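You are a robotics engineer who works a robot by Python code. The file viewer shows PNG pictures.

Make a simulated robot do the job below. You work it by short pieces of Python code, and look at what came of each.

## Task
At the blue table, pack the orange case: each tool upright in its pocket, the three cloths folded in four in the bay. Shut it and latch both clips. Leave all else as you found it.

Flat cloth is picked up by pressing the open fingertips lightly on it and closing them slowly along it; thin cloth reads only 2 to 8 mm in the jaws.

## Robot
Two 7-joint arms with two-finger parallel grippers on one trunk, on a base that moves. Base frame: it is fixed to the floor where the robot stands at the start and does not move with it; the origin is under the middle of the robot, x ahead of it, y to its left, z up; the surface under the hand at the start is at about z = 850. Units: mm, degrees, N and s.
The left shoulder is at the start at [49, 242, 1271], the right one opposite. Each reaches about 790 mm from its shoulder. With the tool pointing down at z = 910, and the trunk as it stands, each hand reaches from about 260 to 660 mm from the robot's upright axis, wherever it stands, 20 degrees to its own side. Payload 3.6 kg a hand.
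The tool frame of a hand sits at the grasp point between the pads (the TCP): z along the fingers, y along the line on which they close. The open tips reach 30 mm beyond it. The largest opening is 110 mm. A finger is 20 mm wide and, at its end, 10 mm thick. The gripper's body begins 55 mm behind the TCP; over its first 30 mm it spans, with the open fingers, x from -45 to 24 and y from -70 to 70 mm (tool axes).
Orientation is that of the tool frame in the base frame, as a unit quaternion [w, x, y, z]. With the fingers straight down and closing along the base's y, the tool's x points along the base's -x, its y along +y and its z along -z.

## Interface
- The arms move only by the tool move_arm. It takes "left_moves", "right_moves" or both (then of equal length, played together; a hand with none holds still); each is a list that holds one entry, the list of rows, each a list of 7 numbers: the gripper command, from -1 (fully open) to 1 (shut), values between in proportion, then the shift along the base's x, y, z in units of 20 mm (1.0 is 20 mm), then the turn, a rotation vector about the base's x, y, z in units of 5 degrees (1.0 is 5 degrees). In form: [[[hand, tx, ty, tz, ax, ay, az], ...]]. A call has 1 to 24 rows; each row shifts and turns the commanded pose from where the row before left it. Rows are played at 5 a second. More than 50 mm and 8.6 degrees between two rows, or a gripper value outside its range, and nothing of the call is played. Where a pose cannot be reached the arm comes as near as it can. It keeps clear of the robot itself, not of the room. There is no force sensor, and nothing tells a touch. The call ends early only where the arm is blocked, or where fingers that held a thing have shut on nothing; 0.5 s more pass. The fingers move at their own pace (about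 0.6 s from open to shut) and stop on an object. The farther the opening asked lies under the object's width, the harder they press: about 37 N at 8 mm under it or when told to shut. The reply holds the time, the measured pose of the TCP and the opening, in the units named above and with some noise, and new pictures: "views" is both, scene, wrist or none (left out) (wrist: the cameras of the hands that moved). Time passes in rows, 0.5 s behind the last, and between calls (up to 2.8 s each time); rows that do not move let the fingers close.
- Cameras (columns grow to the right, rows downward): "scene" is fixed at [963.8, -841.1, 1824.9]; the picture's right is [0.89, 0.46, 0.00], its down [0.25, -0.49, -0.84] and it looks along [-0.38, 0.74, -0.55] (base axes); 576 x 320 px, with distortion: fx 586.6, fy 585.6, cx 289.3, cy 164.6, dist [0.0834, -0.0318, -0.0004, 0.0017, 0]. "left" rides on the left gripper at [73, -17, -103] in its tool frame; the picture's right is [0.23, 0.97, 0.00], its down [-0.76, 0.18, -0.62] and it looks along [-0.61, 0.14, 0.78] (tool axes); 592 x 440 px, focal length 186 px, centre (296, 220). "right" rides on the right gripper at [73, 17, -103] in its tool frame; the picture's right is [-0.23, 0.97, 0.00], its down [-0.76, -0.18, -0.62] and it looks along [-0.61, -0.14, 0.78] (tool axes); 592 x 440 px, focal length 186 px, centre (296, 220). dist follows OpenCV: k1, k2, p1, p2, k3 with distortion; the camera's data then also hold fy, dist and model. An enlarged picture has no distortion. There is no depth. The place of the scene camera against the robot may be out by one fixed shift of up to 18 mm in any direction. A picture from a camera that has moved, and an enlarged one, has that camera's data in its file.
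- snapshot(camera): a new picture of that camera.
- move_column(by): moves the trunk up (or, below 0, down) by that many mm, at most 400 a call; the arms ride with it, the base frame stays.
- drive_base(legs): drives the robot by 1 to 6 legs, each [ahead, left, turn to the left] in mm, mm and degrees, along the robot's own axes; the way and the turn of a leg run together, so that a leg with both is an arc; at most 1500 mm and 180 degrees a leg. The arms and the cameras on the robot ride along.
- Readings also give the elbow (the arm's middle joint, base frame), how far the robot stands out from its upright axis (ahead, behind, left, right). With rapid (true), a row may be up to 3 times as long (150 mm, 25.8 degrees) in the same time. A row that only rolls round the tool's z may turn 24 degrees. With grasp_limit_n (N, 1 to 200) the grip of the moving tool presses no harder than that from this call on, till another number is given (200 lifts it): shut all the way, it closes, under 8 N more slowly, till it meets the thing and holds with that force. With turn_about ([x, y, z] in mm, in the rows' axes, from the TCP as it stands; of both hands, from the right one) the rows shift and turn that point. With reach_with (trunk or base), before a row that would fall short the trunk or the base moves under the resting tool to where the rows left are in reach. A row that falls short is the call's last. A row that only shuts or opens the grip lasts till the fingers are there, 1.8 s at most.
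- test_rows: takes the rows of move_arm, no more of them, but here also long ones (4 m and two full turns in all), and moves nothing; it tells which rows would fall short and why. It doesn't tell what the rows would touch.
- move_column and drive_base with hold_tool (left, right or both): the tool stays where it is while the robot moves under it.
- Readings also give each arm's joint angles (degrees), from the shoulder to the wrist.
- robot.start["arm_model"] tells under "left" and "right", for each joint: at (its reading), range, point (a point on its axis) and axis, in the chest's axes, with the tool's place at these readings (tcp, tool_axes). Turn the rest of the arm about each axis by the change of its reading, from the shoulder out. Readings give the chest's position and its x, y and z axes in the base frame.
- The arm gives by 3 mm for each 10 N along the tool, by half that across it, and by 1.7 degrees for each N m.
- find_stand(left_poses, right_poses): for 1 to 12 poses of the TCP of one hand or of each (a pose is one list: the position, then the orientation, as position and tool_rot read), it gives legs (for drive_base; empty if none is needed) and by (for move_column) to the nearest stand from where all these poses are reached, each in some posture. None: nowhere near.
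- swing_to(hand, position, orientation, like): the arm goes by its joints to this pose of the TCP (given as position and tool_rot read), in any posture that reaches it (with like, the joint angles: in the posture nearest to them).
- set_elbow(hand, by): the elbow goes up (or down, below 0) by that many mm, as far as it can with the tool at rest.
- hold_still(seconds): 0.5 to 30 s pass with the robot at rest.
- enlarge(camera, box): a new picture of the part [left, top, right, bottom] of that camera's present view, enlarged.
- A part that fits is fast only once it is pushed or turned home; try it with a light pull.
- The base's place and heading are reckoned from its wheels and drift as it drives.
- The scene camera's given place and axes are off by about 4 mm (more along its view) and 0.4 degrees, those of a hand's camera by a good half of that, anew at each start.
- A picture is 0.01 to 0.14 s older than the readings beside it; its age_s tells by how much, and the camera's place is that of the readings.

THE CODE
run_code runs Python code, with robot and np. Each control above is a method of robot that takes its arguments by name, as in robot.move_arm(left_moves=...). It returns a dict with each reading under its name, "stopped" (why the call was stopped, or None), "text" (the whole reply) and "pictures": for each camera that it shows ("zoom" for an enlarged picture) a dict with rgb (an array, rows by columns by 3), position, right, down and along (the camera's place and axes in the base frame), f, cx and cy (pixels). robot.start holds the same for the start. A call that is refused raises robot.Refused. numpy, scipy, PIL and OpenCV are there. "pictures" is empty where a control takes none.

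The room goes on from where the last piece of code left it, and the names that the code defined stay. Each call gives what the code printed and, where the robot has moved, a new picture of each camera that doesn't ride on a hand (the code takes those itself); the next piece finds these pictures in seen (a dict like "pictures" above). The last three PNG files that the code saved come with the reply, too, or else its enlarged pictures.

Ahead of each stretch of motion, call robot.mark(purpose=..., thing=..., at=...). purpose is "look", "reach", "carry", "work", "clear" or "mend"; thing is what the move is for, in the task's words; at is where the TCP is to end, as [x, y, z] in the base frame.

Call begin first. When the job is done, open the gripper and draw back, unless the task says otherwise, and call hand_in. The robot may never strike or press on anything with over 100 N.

Request:
begin()

```text
The code runs in /workdir/runs/start0.
t: 0.0
left_position: [337.7, 75.2, 1340.2]
left_tool_rot: [0.0, 0.0, 1.0, -0.004]
left_opening: 110.0
left_joint angles: [130.8, 25.3, -82.7, 102.6, -98.6, 129.0, -142.3]
left_elbow: [285.0, 348.9, 1447.2]
right_position: [318.5, -143.2, 1282.1]
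right_tool_rot: [-0.003, -0.004, 1.0, -0.001]
right_opening: 110.0
right_joint angles: [123.0, 39.7, -80.2, 120.1, -101.7, 127.6, -140.0]
right_elbow: [273.9, -419.0, 1398.1]
trunk travel left (down, up): [-386.0, 378.0]
robot x, y, heading: [1.1, 0.6, 0.1]
stands out: [400.0, 270.0, 410.0, 480.0]
chest position: [29.9, -0.2, 1272.2]
chest axes: [[0.9966, 0.0, -0.0822], [0.0, 1.0, 0.0], [0.0822, 0.0, 0.9966]]
at 0 s; pictures: scene
```

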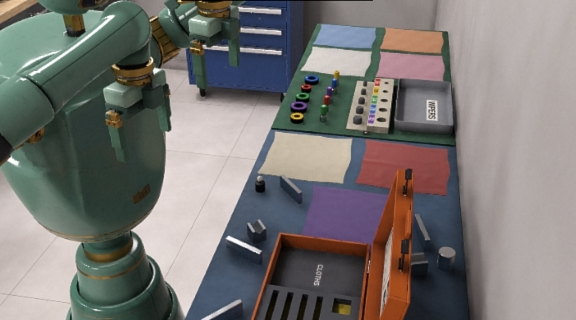

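```python
import numpy as np, cv2, json
from PIL import Image
print(robot.start.keys())
print(robot.start['arm_model'])
def save(p,name,scale=1):
    im=Image.fromarray(p['rgb'])
    if scale!=1: im=im.resize((int(im.width*scale),int(im.height*scale)),Image.LANCZOS)
    im.save(name)
for c in ['scene','left','right']:
    r=robot.snapshot(camera=c)
    p=r['pictures'][c]
    print(c,{k:v for k,v in p.items() if k!='rgb'})
    save(p,c+'.png',2)
    globals()['p0_'+c]=p
```

```text
dict_keys(['stopped', 'text', 't', 'left_position', 'left_tool_rot', 'left_opening', 'left_joint angles', 'left_elbow', 'right_position', 'right_tool_rot', 'right_opening', 'right_joint angles', 'right_elbow', 'trunk travel left (down, up)', 'robot x, y, heading', 'stands out', 'chest position', 'chest axes', 'pictures', 'arm_model'])
{'left': {'at': [130.81, 25.3, -82.66, 102.57, -98.56, 129.04, -142.35], 'range': [[-66.0, 170.0], [-23.0, 147.0], [-147.0, 147.0], [2.0, 144.0], [-164.0, 164.0], [-164.0, 164.0], [-172.0, 172.0]], 'point': [[19.4, 173.7, 0.2], [19.4, 241.8, 0.2], [83.5, 281.8, 55.5], [239.8, 348.9, 195.5], [268.4, 266.2, 236.5], [284.5, 76.6, 282.8], [289.1, 76.2, 228.0]], 'axis': [[0.0, -1.0, 0.0], [-0.6538, 0.0, 0.7566], [-0.6841, -0.4273, -0.5911], [0.6898, -0.1156, -0.7147], [-0.0825, 0.9682, -0.2362], [0.4858, 0.6892, 0.5377], [-0.0828, 0.0067, 0.9965]], 'slides': [False, False, False, False, False, False, False], 'tcp': [300.3, 75.3, 93.4], 'tool_axes': [[-0.9966, -0.0005, -0.0828], [0.0001, 1.0, -0.0067], [0.0828, -0.0067, -0.9965]]}, 'right': {'at': [123.0, 39.73, -80.23, 120.08, -101.67, 127.57, -140.01], 'range': [[-66.0, 170.0], [-23.0, 147.0], [-147.0, 147.0], [2.0, 144.0], [-164.0, 164.0], [-164.0, 164.0], [-172.0, 172.0]], 'point': [[19.4, -173.6, 0.2], [19.4, -241.7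, 0.2], [79.8, -301.5, 39.5], [233.3, -419.0, 145.2], [260.9, -334.1, 182.2], [271.4, -142.9, 223.3], [275.7, -143.0, 168.5]], 'axis': [[0.0, -1.0, 0.0], [0.545, 0.0, -0.8384], [0.6448, -0.6391, 0.4192], [-0.628, -0.1305, 0.7672], [0.0537, 0.9762, 0.21], [-0.5215, 0.658, -0.5433], [0.0773, -0.0018, -0.997]], 'slides': [False, False, False, False, False, False, False], 'tcp': [286.1, -143.2, 33.9], 'tool_axes': [[-0.997, -0.0081, -0.0773], [-0.008, 1.0, -0.0025], [0.0773, -0.0018, -0.997]]}}
scene {'position': array([ 963.8, -841.1, 1824.9]), 'right': array([0.8881, 0.4597, 0.    ]), 'down': array([ 0.2516, -0.4861, -0.8369]), 'along': array([-0.3847,  0.7432, -0.5473]), 'f': 586.6, 'cx': 289.3, 'cy': 164.6, 'fy': 585.6, 'dist': array([ 0.0834, -0.0318, -0.0004,  0.0017,  0.    ]), 'model': 'radial', 'age_s': 0.047}
left {'position': array([ 264.3,   59. , 1442.7]), 'right': array([-0.2261,  0.9741, -0.0077]), 'down': array([0.7605, 0.1815, 0.6235]), 'along': array([ 0.6087,  0.1351, -0.7818]), 'f': 185.8, 'cx': 296.0, 'cy': 220.0, 'age_s': 0.05}
right {'position': array([ 246.2, -127. , 1385.7]), 'right': array([ 0.2208,  0.9754, -0.0031]), 'down': array([ 0.7649, -0.1712,  0.6209]), 'along': array([ 0.6052, -0.1394, -0.7839]), 'f': 185.8, 'cx': 296.0, 'cy': 220.0, 'age_s': 0.028}
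at 0 s; pictures: scene.png, left.png, right.png
```

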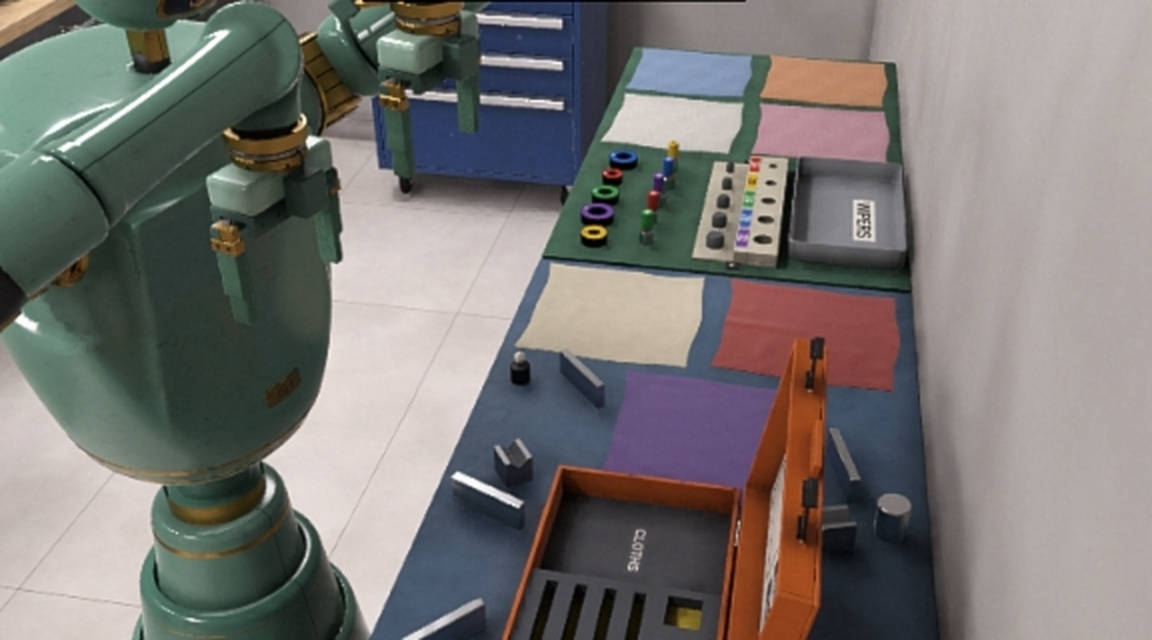

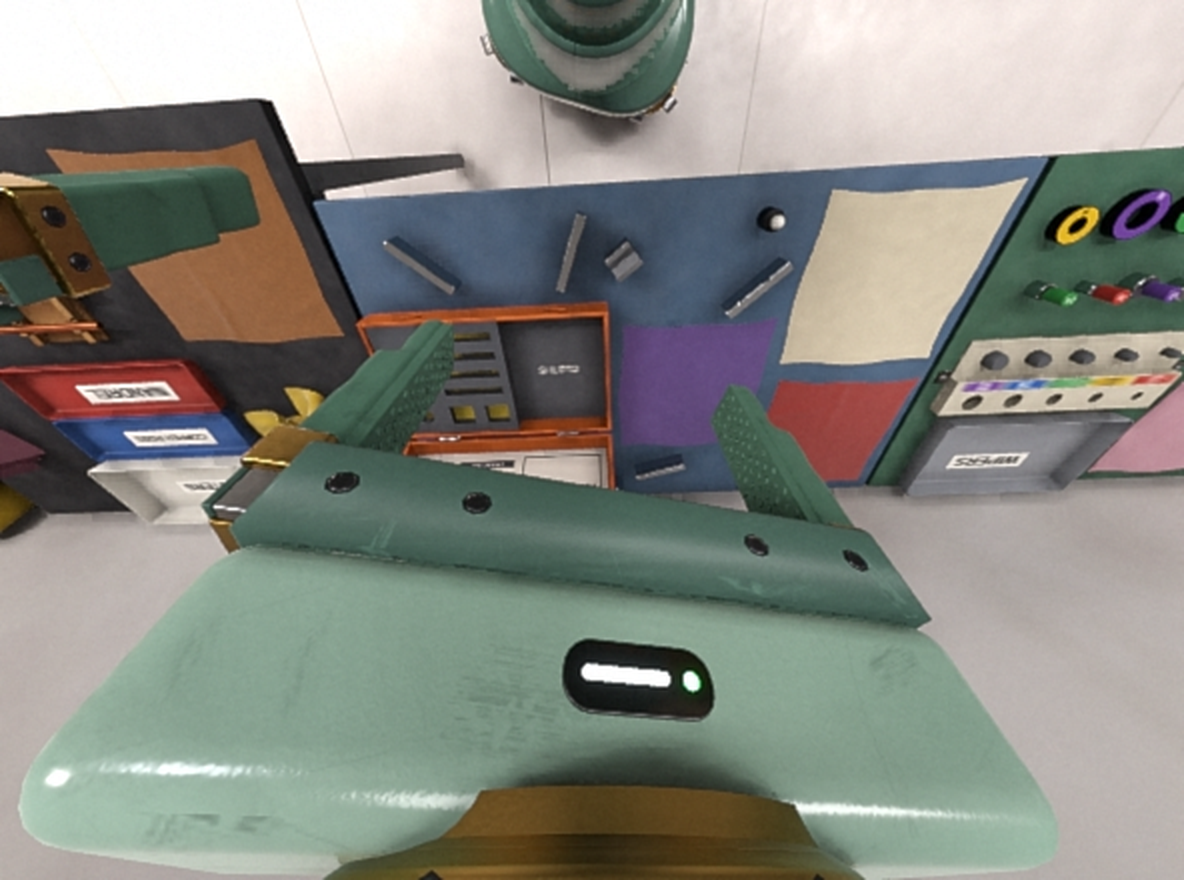

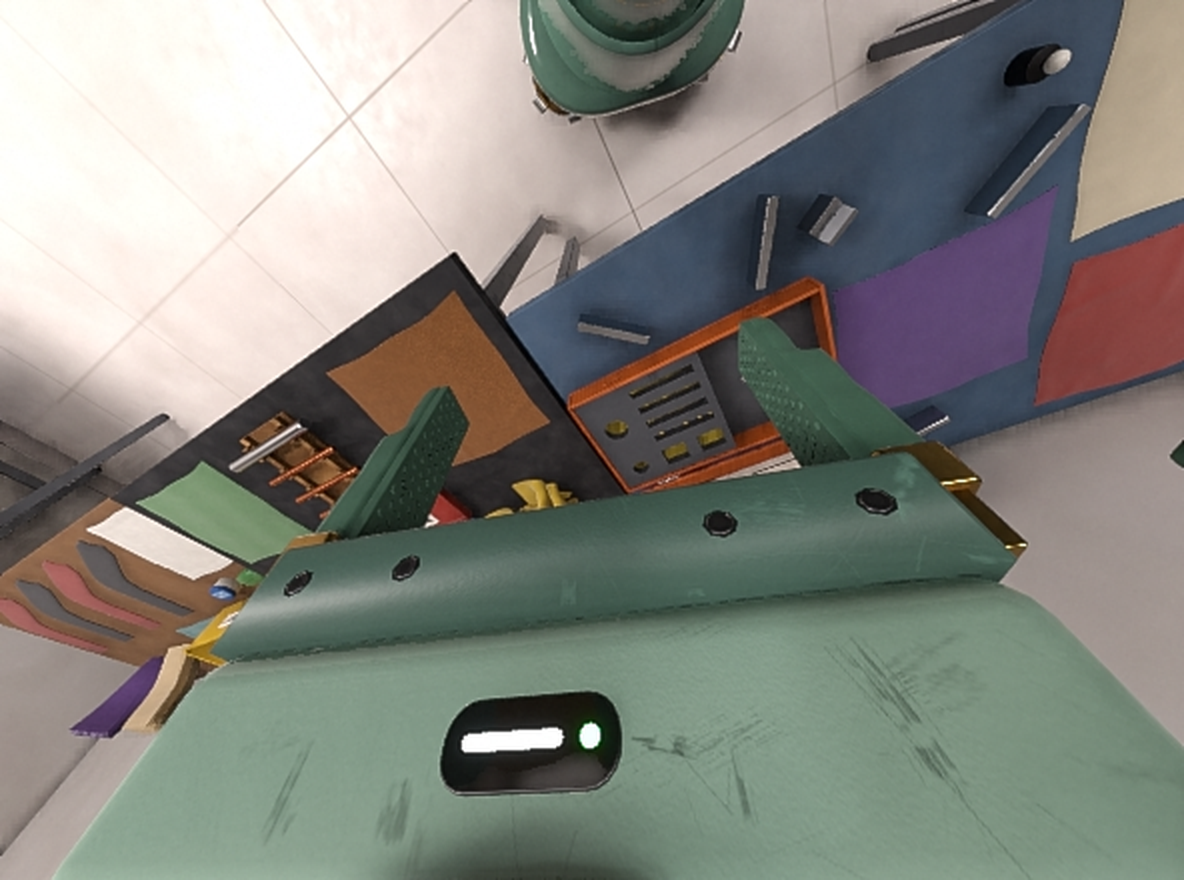

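```python
def zoom(cam,box,name):
    r=robot.enlarge(camera=cam,box=box)
    p=r['pictures']['zoom']
    save(p,name)
    return p
z1=zoom('scene',[180,160,340,320],'z1.png')
z2=zoom('scene',[330,160,490,320],'z2.png')
z3=zoom('scene',[240,110,480,250],'z3.png')
print({k:v for k,v in z1.items() if k!='rgb'}, z1['rgb'].shape,z3['rgb'].shape)
```

```text
{'position': array([ 963.8, -841.1, 1824.9]), 'right': array([0.8881, 0.4597, 0.    ]), 'down': array([ 0.2516, -0.4861, -0.8369]), 'along': array([-0.3847,  0.7432, -0.5473]), 'f': 1177.8, 'cx': 346.5, 'cy': 9.1, 'age_s': 0.047} (320, 576, 3) (320, 576, 3)
at 0 s; pictures: z1.png, z2.png, z3.png
```

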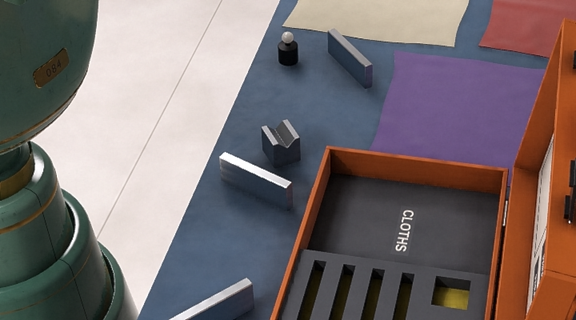

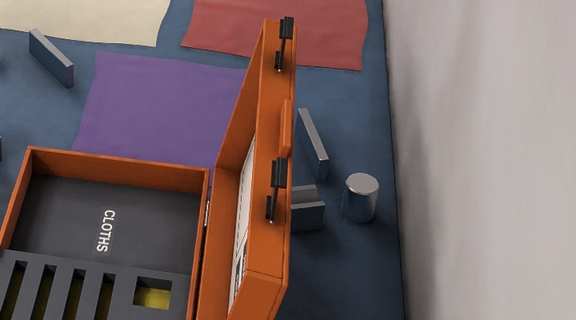

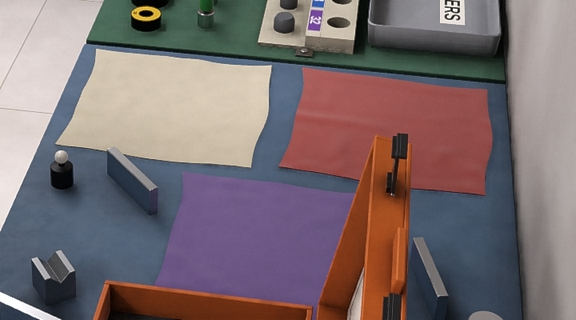

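```python
def cam_R(p): 
    R=np.array([p['right'],p['down'],p['along']],float)
    u,s,vt=np.linalg.svd(R); return u@vt
def proj(p,P):
    P=np.asarray(P,float); q=(P-p['position'])@cam_R(p).T
    x=q[...,0]/q[...,2]; y=q[...,1]/q[...,2]
    if 'dist' in p and p['dist'] is not None:
        k1,k2,p1,p2,k3=p['dist']; r2=x*x+y*y; d=1+k1*r2+k2*r2**2+k3*r2**3
        x,y=x*d+2*p1*x*y+p2*(r2+2*x*x), y*d+p1*(r2+2*y*y)+2*p2*x*y
    return np.stack([p['f']*x+p['cx'],p.get('fy',p['f'])*y+p['cy']],-1), q[...,2]
def ray(p,u,v):
    x=(u-p['cx'])/p['f']; y=(v-p['cy'])/p.get('fy',p['f'])
    if 'dist' in p and p['dist'] is not None:
        K=np.array([[p['f'],0,p['cx']],[0,p.get('fy',p['f']),p['cy']],[0,0,1]])
        x,y=cv2.undistortPoints(np.array([[[u,v]]],float),K,np.array(p['dist'],float))[0,0]
    d=np.array([x,y,1])@cam_R(p); return d/np.linalg.norm(d)
def back(p,u,v,z):
    d=ray(p,u,v); o=p['position']; return o+d*(z-o[2])/d[2]
def tri(obs):
    A=np.zeros((3,3));b=np.zeros(3)
    for p,u,v in obs:
        d=ray(p,u,v); M=np.eye(3)-np.outer(d,d); A+=M; b+=M@p['position']
    X=np.linalg.solve(A,b)
    return X,[float(np.linalg.norm(np.cross(X-p['position'],ray(p,u,v)))) for p,u,v in obs]
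def ortho(ps,z,xr,yr,s=1.0,grid=50,name=None):
    # picture: up=+x, left=+y
    if isinstance(ps,dict): ps=[ps]
    xs=np.arange(xr[1],xr[0],-1/s); ys=np.arange(yr[1],yr[0],-1/s)
    Y,X=np.meshgrid(ys,xs); P=np.stack([X,Y,np.full_like(X,z)],-1)
    out=np.zeros(X.shape+(3,),np.uint8); best=np.zeros(X.shape)
    for p in ps:
        uv,d=proj(p,P); h,w=p['rgb'].shape[:2]
        m=np.minimum(np.minimum(uv[...,0],w-1-uv[...,0]),np.minimum(uv[...,1],h-1-uv[...,1]))
        m=np.where(d>0,m,-1)
        im=cv2.remap(p['rgb'],(uv[...,0]-0.5).astype(np.float32),(uv[...,1]-0.5).astype(np.float32),cv2.INTER_CUBIC)
        sel=m>best; out[sel]=im[sel]; best[sel]=m[sel]
    if grid:
        o=out.copy()
        for x in np.arange(np.ceil(xr[0]/grid)*grid,xr[1],grid):
            r=int(round((xr[1]-x)*s)); cv2.line(o,(0,r),(o.shape[1],r),(255,255,255),1); cv2.putText(out,str(int(x)),(2,r-2),0,0.4,(255,255,0),1);cv2.putText(o,str(int(x)),(2,r-2),0,0.4,(255,255,0),1)
        for y in np.arange(np.ceil(yr[0]/grid)*grid,yr[1],grid):
            c=int(round((yr[1]-y)*s)); cv2.line(o,(c,0),(c,o.shape[0]),(255,255,255),1); cv2.putText(out,str(int(y)),(c+2,12),0,0.4,(255,255,0),1);cv2.putText(o,str(int(y)),(c+2,12),0,0.4,(255,255,0),1)
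        out=cv2.addWeighted(o,0.25,out,0.75,0)
    if name: Image.fromarray(out).save(name)
    return out
def tiles(cam,box,w,h):
    ps=[]
    nx=int(np.ceil((box[2]-box[0]-w)/(w*0.85)))+1; ny=int(np.ceil((box[3]-box[1]-h)/(h*0.85)))+1
    for x in np.linspace(box[0],box[2]-w,nx):
        for y in np.linspace(box[1],box[3]-h,ny):
            ps.append(robot.enlarge(camera=cam,box=[int(x),int(y),int(x+w),int(y+h)])['pictures']['zoom'])
    return ps
def mosaic(ps,base,box,s,name=None):
    # undistorted virtual camera with base's pose
    v={k:base[k] for k in ['position','right','down','along']}
    v['f']=base['f']*s; v['cx']=(base['cx']-box[0])*s; v['cy']=(base['cy']-box[1])*s
    W=int((box[2]-box[0])*s);H=int((box[3]-box[1])*s)
    U,V=np.meshgrid(np.arange(W)+.5,np.arange(H)+.5)
    D=np.stack([(U-v['cx'])/v['f'],(V-v['cy'])/v['f'],np.ones_like(U)],-1)@cam_R(v)
    out=np.zeros((H,W,3),np.uint8);best=np.zeros((H,W))
    for p in ps:
        uv,d=proj(p,p['position']+D*1000); h,w=p['rgb'].shape[:2]
        m=np.minimum(np.minimum(uv[...,0],w-uv[...,0]),np.minimum(uv[...,1],h-uv[...,1]))
        im=cv2.remap(p['rgb'],(uv[...,0]-0.5).astype(np.float32),(uv[...,1]-0.5).astype(np.float32),cv2.INTER_CUBIC,borderMode=cv2.BORDER_REPLICATE)
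        sel=m>best; out[sel]=im[sel]; best[sel]=m[sel]
    v['rgb']=out
    if name: Image.fromarray(out).save(name)
    return v
TS0=tiles('scene',[180,115,480,320],115,64)
print(len(TS0))
S0=mosaic(TS0,p0_scene,[180,115,480,320],5,'S0.png')
_=ortho(TS0,850,(300,950),(-350,700),1.4,name='O0.png')
```

```text
12
at 0 s; pictures: S0.png, O0.png
```

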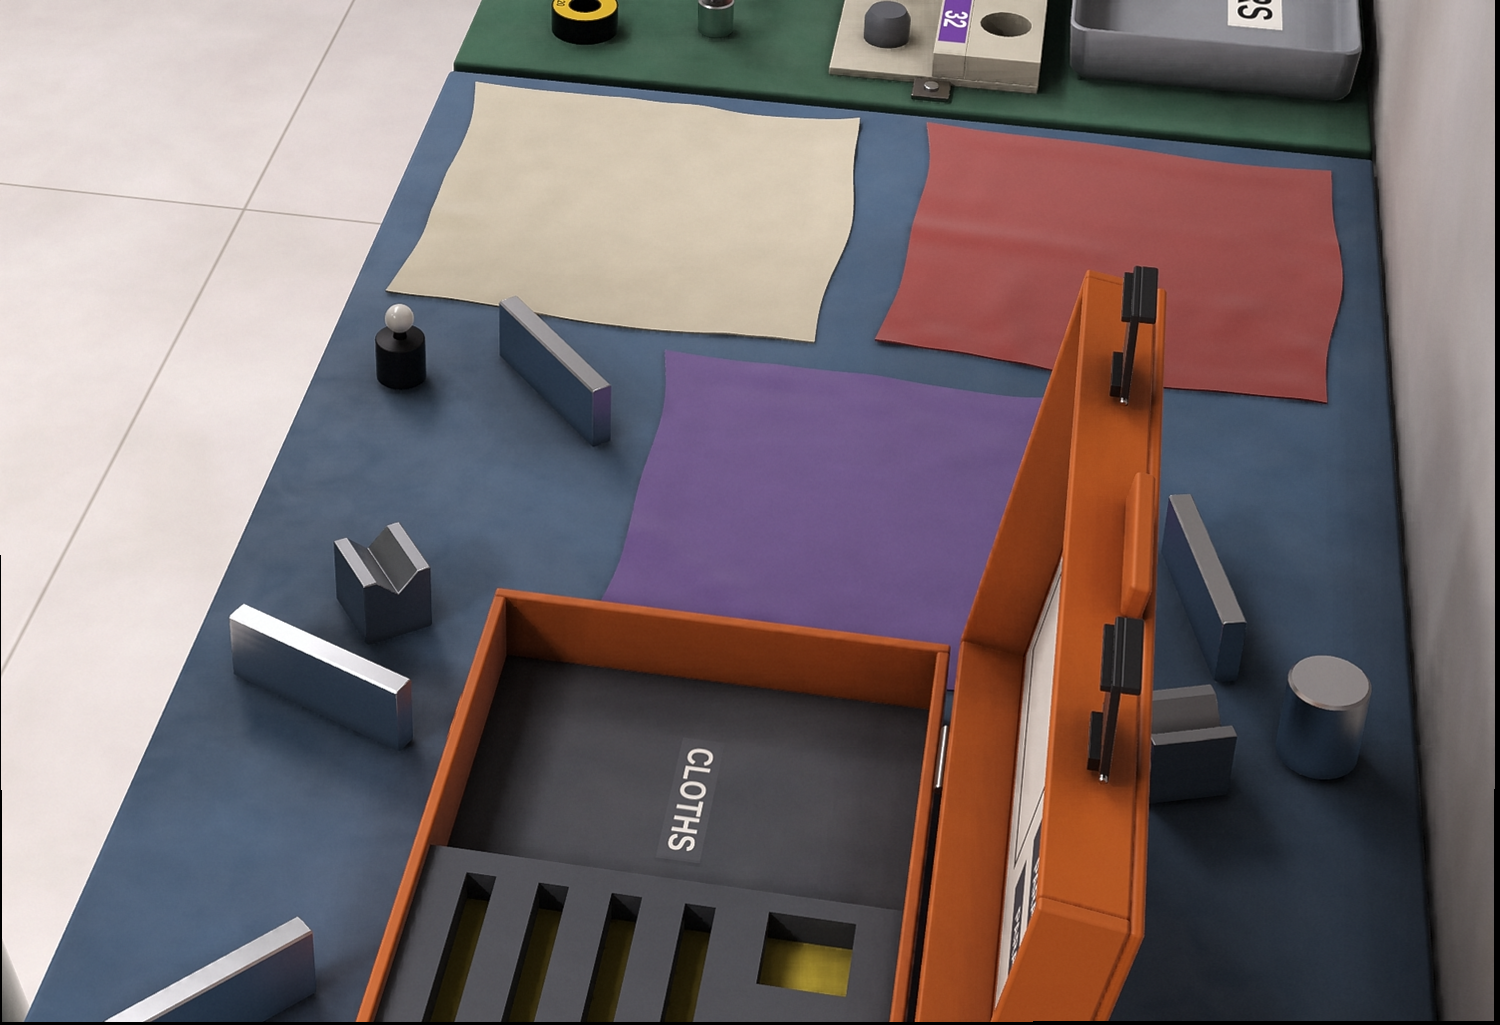

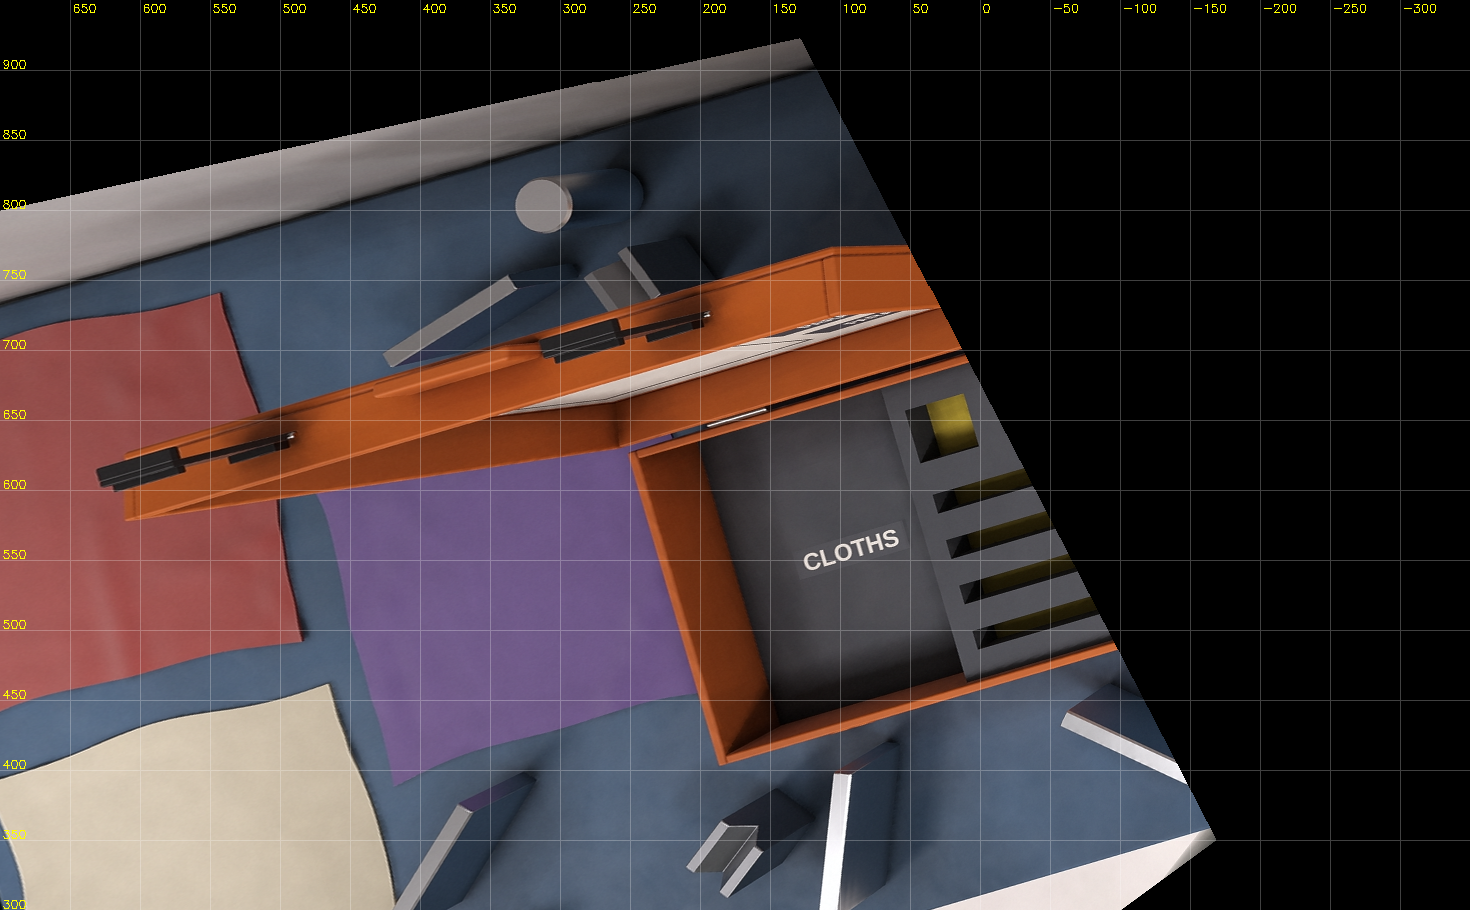

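```python
TL0=tiles('left',[140,60,540,270],120,89)
L0=mosaic(TL0,p0_left,[140,60,540,270],4,'L0.png')
TR0=tiles('right',[240,0,592,260],120,89)
R0=mosaic(TR0,p0_right,[240,0,592,260],4,'R0.png')
print(len(TL0),len(TR0))
```

```text
12 16
at 0 s; pictures: L0.png, R0.png
```

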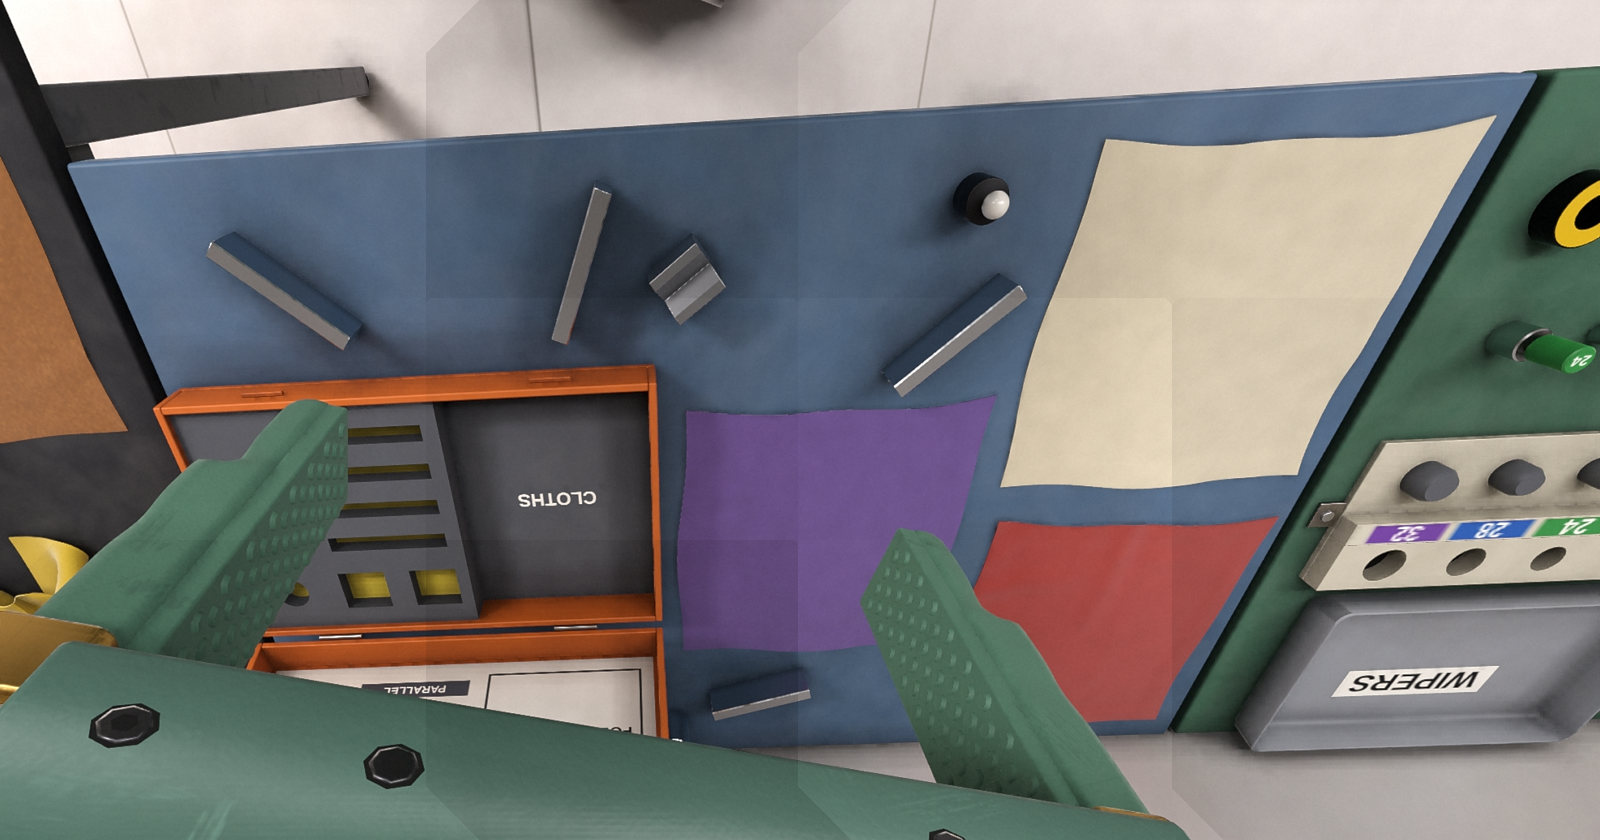

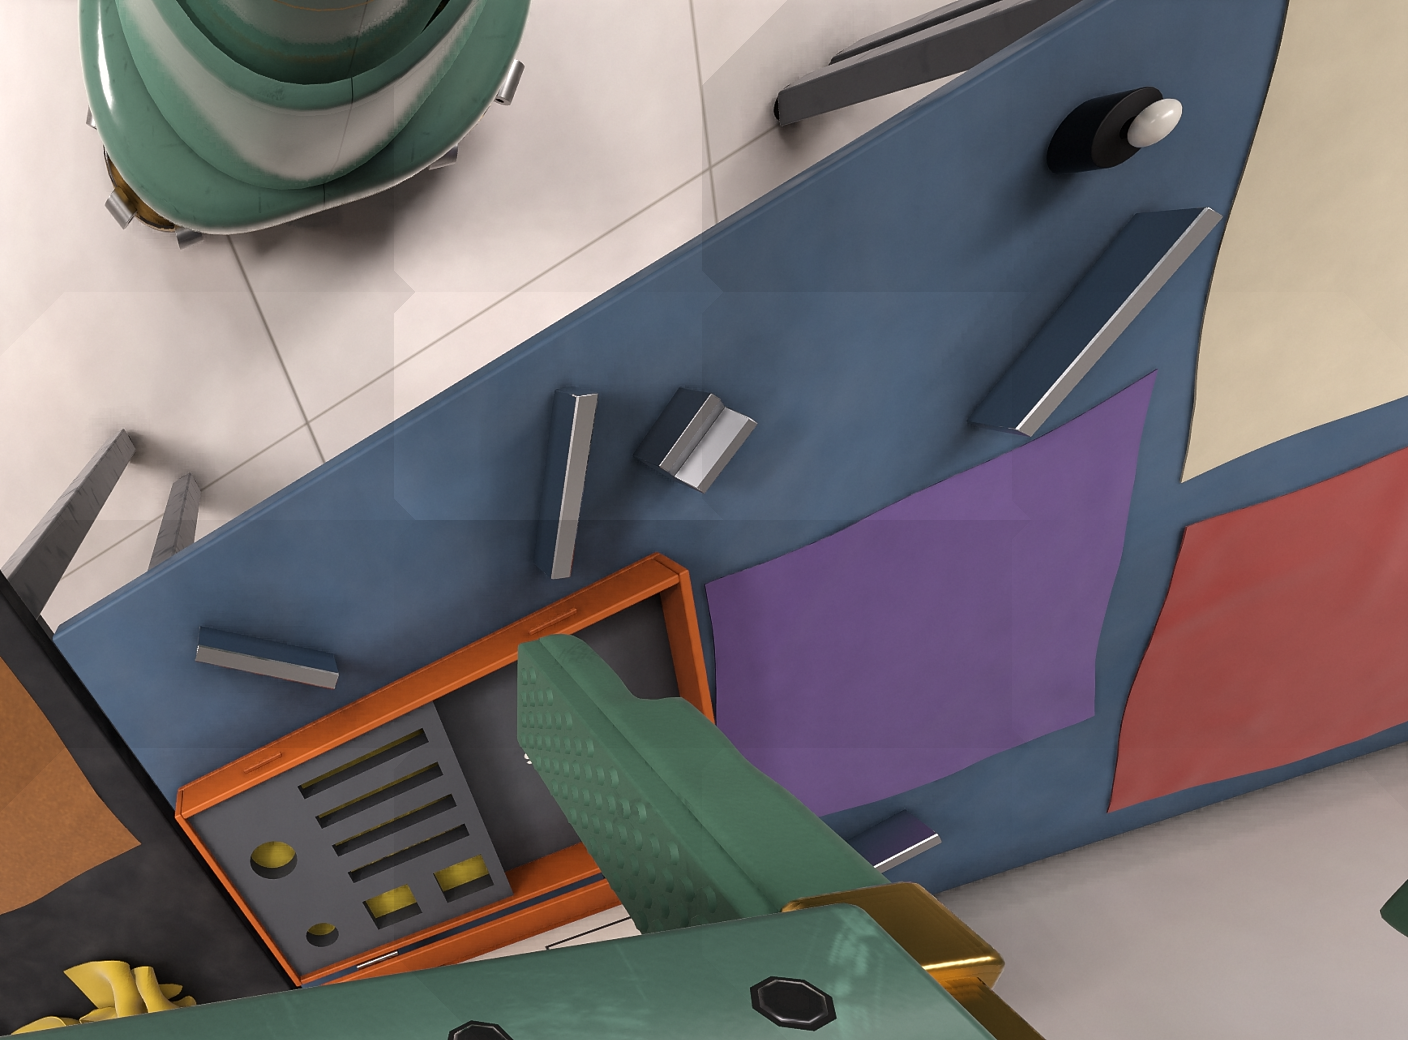

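```python
from scipy.optimize import least_squares
from scipy.spatial.transform import Rotation as Rot
OB={
'pur_nl':dict(S=(666,351),L=(997,395),R=(1157,370)),
'cr_nr':dict(S=(386,290),L=(1106,139)),
'cr_fr':dict(S=(815,341),L=(1001,486),R=(1182,483)),
'cr_nl':dict(S=(476,82),L=(1496,115)),
'cr_fl':dict(S=(860,118),L=(1298,474)),
'red_nr':dict(S=(876,339),L=(999,521),R=(1185,527)),
'red_fr':dict(S=(1327,401),R=(1108,812)),
'red_nl':dict(S=(927,123),L=(1277,517)),
'red_fl':dict(S=(1331,170),L=(1156,719)),
'pur_nr':dict(L=(687,410),R=(706,584)),
'rim_nl':dict(S=(497,590),L=(656,380),R=(689,571)),
'rim_fl':dict(S=(950,647),L=(662,620)),
'rim_nr':dict(L=(154,407),R=(176,816)),
'ball':dict(S=(399,318),L=(995,204),R=(1155,123)),
'A1':dict(S=(500,302),L=(1020,285),R=(1208,208)),
'A2':dict(S=(515,296),L=(1027,294),R=(1221,216)),
'A3':dict(S=(593,391),L=(893,387),R=(1017,429)),
'A4':dict(S=(610,385),L=(901,396),R=(1031,436)),
'B1':dict(S=(230,615),L=(594,188),R=(577,396)),
'B2':dict(S=(245,604),L=(611,191),R=(597,394)),
'B3':dict(S=(397,692),L=(552,340),R=(551,578)),
'B4':dict(S=(411,679),L=(568,344),R=(569,577)),
'C1':dict(S=(299,918),L=(351,338),R=(339,674)),
'C2':dict(S=(314,932),L=(344,349),R=(335,688)),
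'C3':dict(L=(214,242),R=(198,646)),
'C4':dict(L=(207,253),R=(196,660)),
'sq1_a':dict(S=(770,912),L=(457,569),R=(479,855)),
'sq1_b':dict(S=(856,923),L=(463,602),R=(495,884)),
'sq1_c':dict(S=(847,997),L=(417,604),R=(447,902)),
'sq1_d':dict(S=(756,984),L=(409,571),R=(433,874)),
}
CAM=dict(S=S0,L=L0,R=R0)
for k,o in OB.items():
    X,e=tri([(CAM[c],*uv) for c,uv in o.items()]); print(k,X.round(1),np.round(e,1))
def adj(p,d):
    q=dict(p); R=Rot.from_rotvec(np.radians(d[3:6])).as_matrix()
    q['position']=p['position']+d[:3]
    M=cam_R(p)@R.T
    q['right'],q['down'],q['along']=M
    return q
def bundle(CAM,OB,sig,flat=[],px=1.0):
    cs=list(CAM); ks=list(OB)
    X0=np.array([tri([(CAM[c],*uv) for c,uv in OB[k].items()])[0] for k in ks])
    def f(x):
        r=[];C={c:adj(CAM[c],x[6*i:6*i+6]) for i,c in enumerate(cs)}
        X=x[6*len(cs):-1].reshape(-1,3)
        for k,P in zip(ks,X):
            for c,uv in OB[k].items(): r+=list((proj(C[c],P)[0]-uv)/px)
            if k in flat: r.append((P[2]-x[-1])/0.5)
        for i,c in enumerate(cs): r+=list(x[6*i:6*i+3]/sig[c][0])+list(x[6*i+3:6*i+6]/sig[c][1])
        r.append((x[-1]-851)/10)
        return np.array(r)
    s=least_squares(f,np.r_[np.zeros(6*len(cs)),X0.ravel(),851],loss='soft_l1')
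    x=s.x
    return {c:x[6*i:6*i+6] for i,c in enumerate(cs)},dict(zip(ks,x[6*len(cs):-1].reshape(-1,3))),x[-1],s
flat=[k for k in OB if k[:3] in('pur','cr_','red')]
D,X,zt,s=bundle(CAM,OB,dict(S=(10,.4),L=(3,.3),R=(3,.3)),flat)
print(D,zt,np.abs(s.fun).max(),np.std(s.fun))
for k in X: print(k,X[k].round(1))
```

```text
pur_nl [402.3 385.4 871.5] [3.3 3.2 4.7]
cr_nr [240.4 357.3 882.9] [0.7 0.7]
cr_fr [472.5 431.7 871. ] [4.5 3.5 4.7]
cr_nl [178.1 576.4 890.5] [1.6 1.6]
cr_fl [407.9 655.5 882.1] [4.3 4.3]
red_nr [502.6 448.  871.3] [5.1 4.  5.3]
red_fr [743.8 521.1 862.3] [3.6 3.6]
red_nl [446.4 671.9 879.8] [4.7 4.7]
red_fl [685.2 739.  874.5] [5.9 5.9]
pur_nr [470.9 154.5 867.7] [2.1 2.1]
rim_nl [439.9 119.1 912.4] [0.2 0.9 0.9]
rim_fl [648.2 179.4 912.2] [1.1 1.1]
rim_nr [ 542.6 -232.9  914.3] [0.6 0.6]
ball [283.9 295.3 912.5] [1.9 3.4 4.3]
A1 [322.8 338.5 908.8] [2.5 3.  4.4]
A2 [327.3 346.5 908.7] [3.2 2.5 4.4]
A3 [405.1 288.2 908. ] [2.6 3.  4.4]
A4 [410.4 297.2 907.7] [2.9 2.7 4.1]
B1 [333.1  50.2 906.6] [1.6 3.6 2.3]
B2 [333.9  61.2 905.4] [1.1 2.3 1.9]
B3 [429.9  40.9 904.9] [0.9 3.1 2.4]
B4 [431.   52.1 904.5] [0.9 2.4 1.9]
C1 [462.7 -97.5 901.7] [2.4 2.4 0.4]
C2 [ 472.1 -101.7  901.8] [1.9 1.7 0.6]
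C3 [ 424.8 -186.9  895.3] [0.1 0.1]
C4 [ 431.5 -189.8  900.9] [0.3 0.3]
sq1_a [639.1  -6.2 904.2] [0.3 1.4 1.2]
sq1_b [673.2   4.4 904.3] [0.7 2.1 2.2]
sq1_c [685.3 -35.3 903.7] [0.9 2.4 2.5]
sq1_d [650.2 -45.2 904.6] [0.8 1.7 1.7]
{'S': array([ 8.91675953e+00,  1.83673513e+00, -2.59187111e+00, -3.49559031e-01,
       -9.30472896e-02, -2.07871474e-03]), 'L': array([ 0.09675736, -0.86049078,  1.13705695,  0.12867237,  0.07369722,
        0.20922093]), 'R': array([-0.71518247,  0.68146459, -1.17796065, -0.14857553, -0.19691209,
       -0.51944347])} 854.0048768285588 2.435250395928904 0.579131087527128
pur_nl [408.2 395.9 853.7]
cr_nr [237.6 374.6 854.1]
cr_fr [480.1 442.5 853.9]
cr_nl [168.6 611.2 853.9]
cr_fl [409.8 682.5 854.2]
red_nr [510.8 458.9 854.1]
red_fr [754.7 519.1 854. ]
red_nl [449.6 697.  854. ]
red_fl [693.6 759.  854. ]
pur_nr [477.5 158.2 854. ]
rim_nl [446.6 122.5 896.8]
rim_fl [657.2 183.6 897.2]
rim_nr [ 550.6 -239.2  900.9]
ball [286.5 306.2 892.7]
A1 [326.7 350.  889.4]
A2 [331.5 358.1 889.5]
A3 [411.1 297.2 890.3]
A4 [416.6 306.4 890.1]
B1 [337.2  52.6 890.8]
B2 [338.3  63.8 889.6]
B3 [436.1  42.4 890.4]
B4 [437.3  53.7 890. ]
C1 [469.1 -99.2 889.1]
C2 [ 478.8 -103.5  889.2]
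C3 [ 428.1 -190.2  886.6]
C4 [ 434.8 -193.1  892.1]
sq1_a [648.4  -7.5 893.3]
sq1_b [683.2   3.8 893. ]
sq1_c [695.5 -36.3 892.9]
sq1_d [659.6 -46.9 893.3]
at 0 s; pictures: none, as the robot has not moved
```

```python
TH=np.radians(16.1)
RT=np.array([[np.cos(TH),-np.sin(TH),0],[np.sin(TH),np.cos(TH),0],[0,0,1]])
def t2b(P): return np.asarray(P,float)@RT.T
def b2t(P): return np.asarray(P,float)@RT
def camT(p):
    q=dict(p); q['position']=b2t(p['position'])
    q['right'],q['down'],q['along']=b2t(cam_R(p)); return q
S0t,L0t,R0t=[camT(adj(CAM[c],D[c])) for c in 'SLR']
for k in X: print(k,b2t(X[k]).round(1))
_=ortho(S0t,854,(280,950),(-450,600),1.4,name='O1.png')
_=ortho(L0t,854,(280,950),(-450,600),1.4,name='O2.png')
_=ortho(R0t,893,(300,750),(-420,100),2.6,name='O3.png')
```

```text
pur_nl [502.  267.2 853.7]
cr_nr [332.1 294.  854.1]
cr_fr [584.  292.  853.9]
cr_nl [331.5 540.5 853.9]
cr_fl [583.  542.1 854.2]
red_nr [618.  299.3 854.1]
red_fr [869.  289.5 854. ]
red_nl [625.3 545.  854. ]
red_fl [876.8 536.8 854. ]
pur_nr [502.7  19.6 854. ]
rim_nl [463.   -6.2 896.8]
rim_fl [682.3  -5.9 897.2]
rim_nr [ 462.7 -382.5  900.9]
ball [360.2 214.8 892.7]
A1 [410.9 245.7 889.4]
A2 [417.8 252.1 889.5]
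A3 [477.4 171.6 890.3]
A4 [485.2 178.9 890.1]
B1 [338.6 -43.  890.8]
B2 [342.8 -32.6 889.6]
B3 [430.8 -80.2 890.4]
B4 [435.1 -69.7 890. ]
C1 [ 423.2 -225.4  889.1]
C2 [ 431.3 -232.2  889.2]
C3 [ 358.5 -301.4  886.6]
C4 [ 364.2 -306.2  892.1]
sq1_a [ 620.9 -187.   893.3]
sq1_b [ 657.5 -185.8  893. ]
sq1_c [ 658.1 -227.8  892.9]
sq1_d [ 620.7 -228.   893.3]
at 0 s; pictures: O1.png, O2.png, O3.png
```

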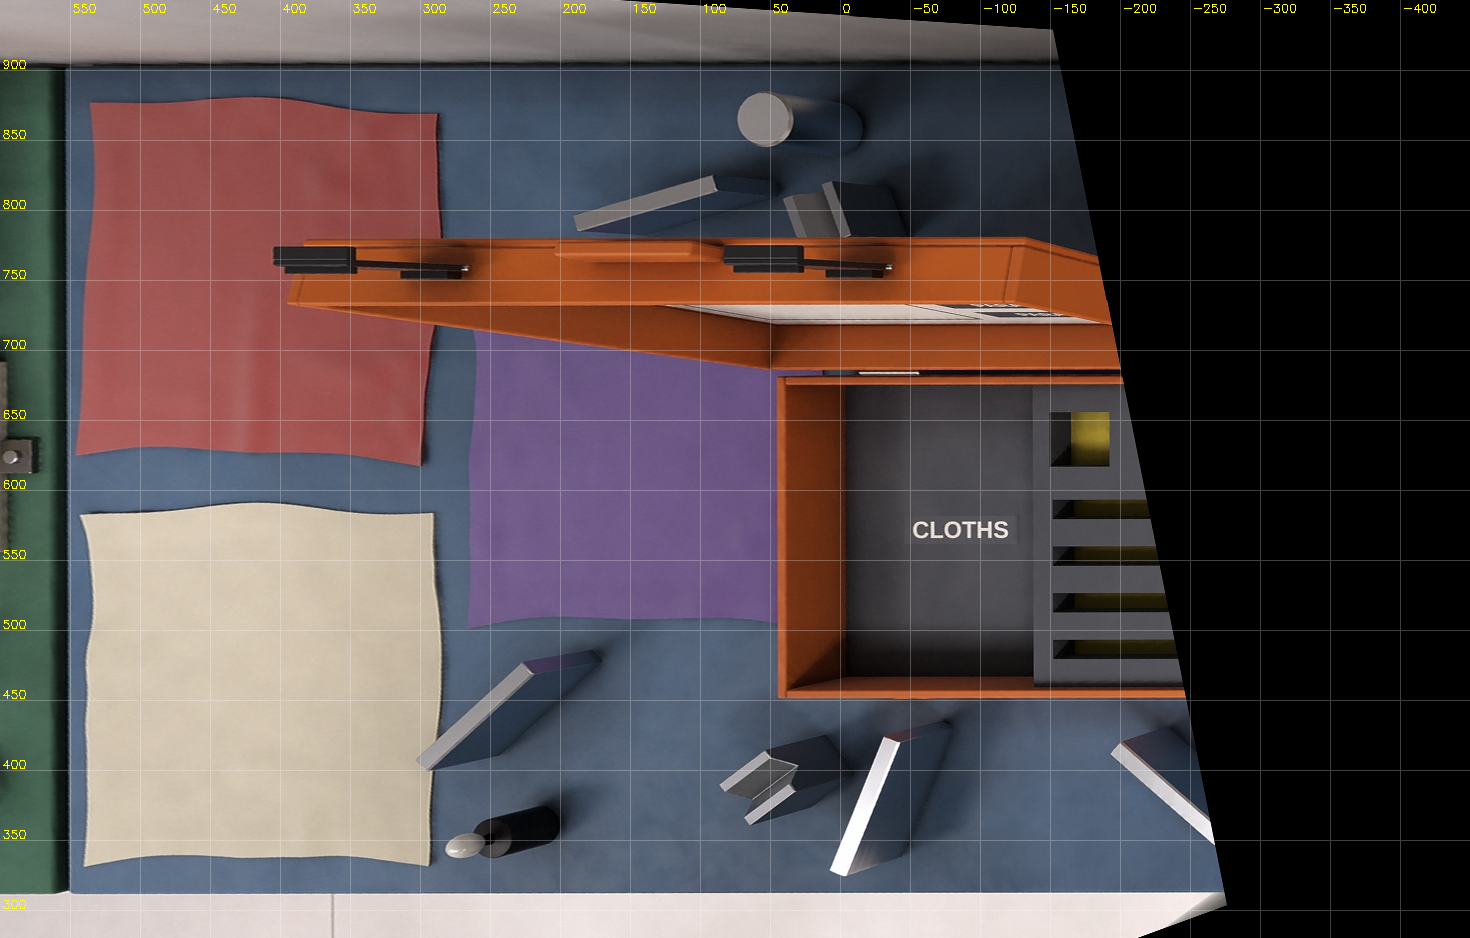

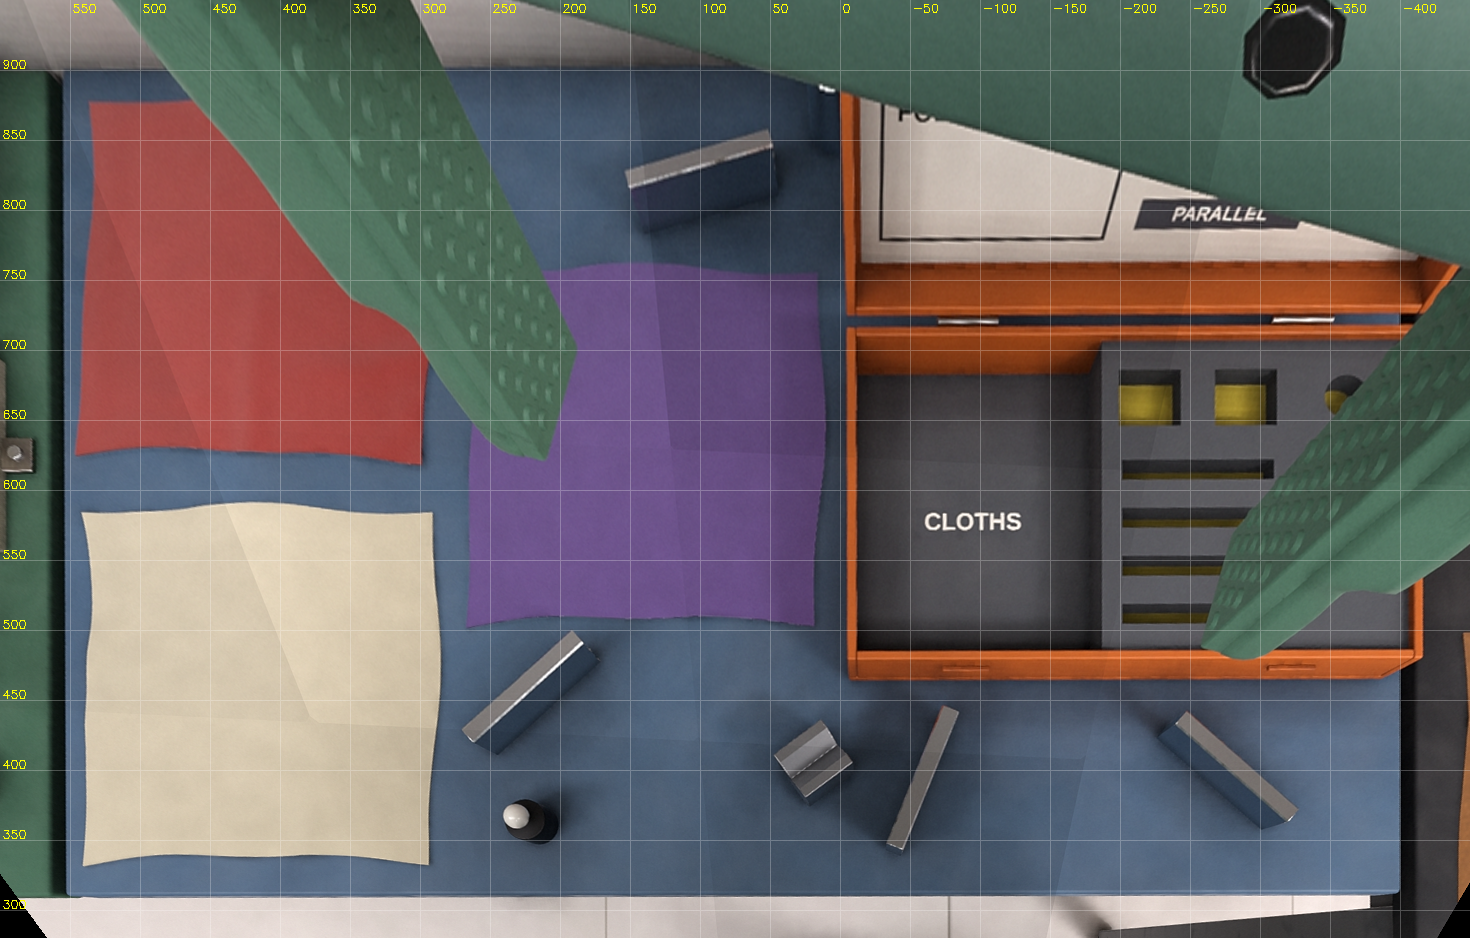

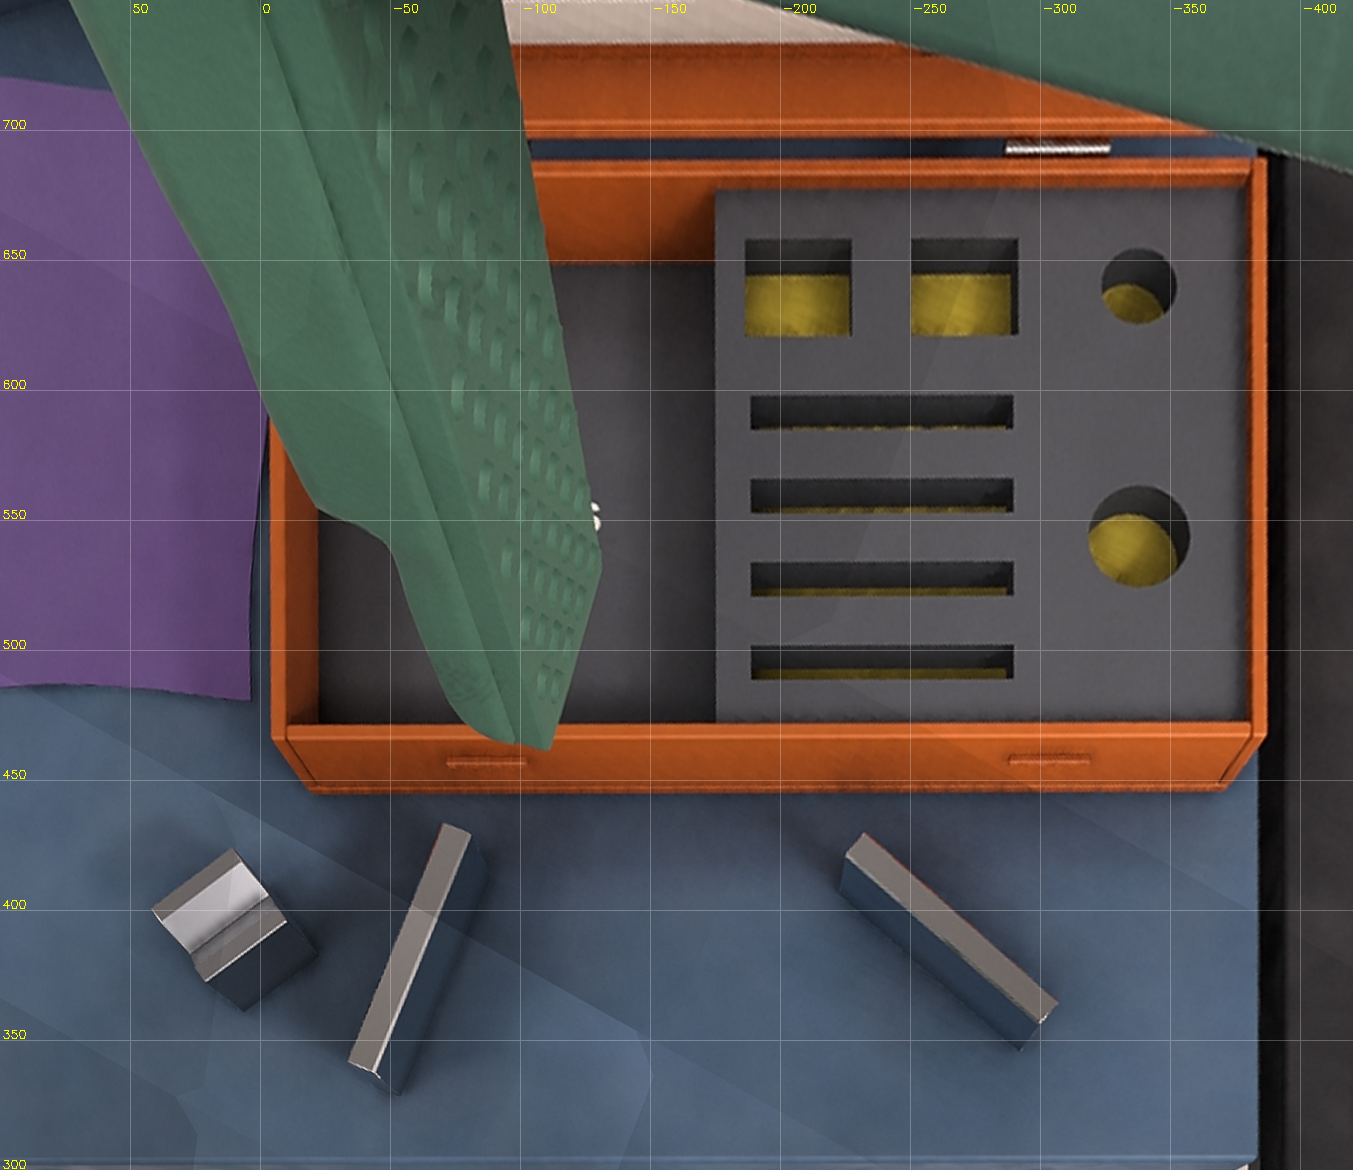

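```python
ps=tiles('scene',[370,160,450,290],80,45)
S1=mosaic(ps,p0_scene,[370,160,450,290],8,'S1.png')
ps=tiles('scene',[390,205,470,290],80,45)
S2=mosaic(ps,p0_scene,[390,205,470,290],10,'S2.png')
ps=tiles('left',[180,140,320,180],70,52)
L1=mosaic(ps,p0_left,[180,140,320,185],10,'L1.png')
```

```text
at 0 s; pictures: S1.png, S2.png, L1.png
```

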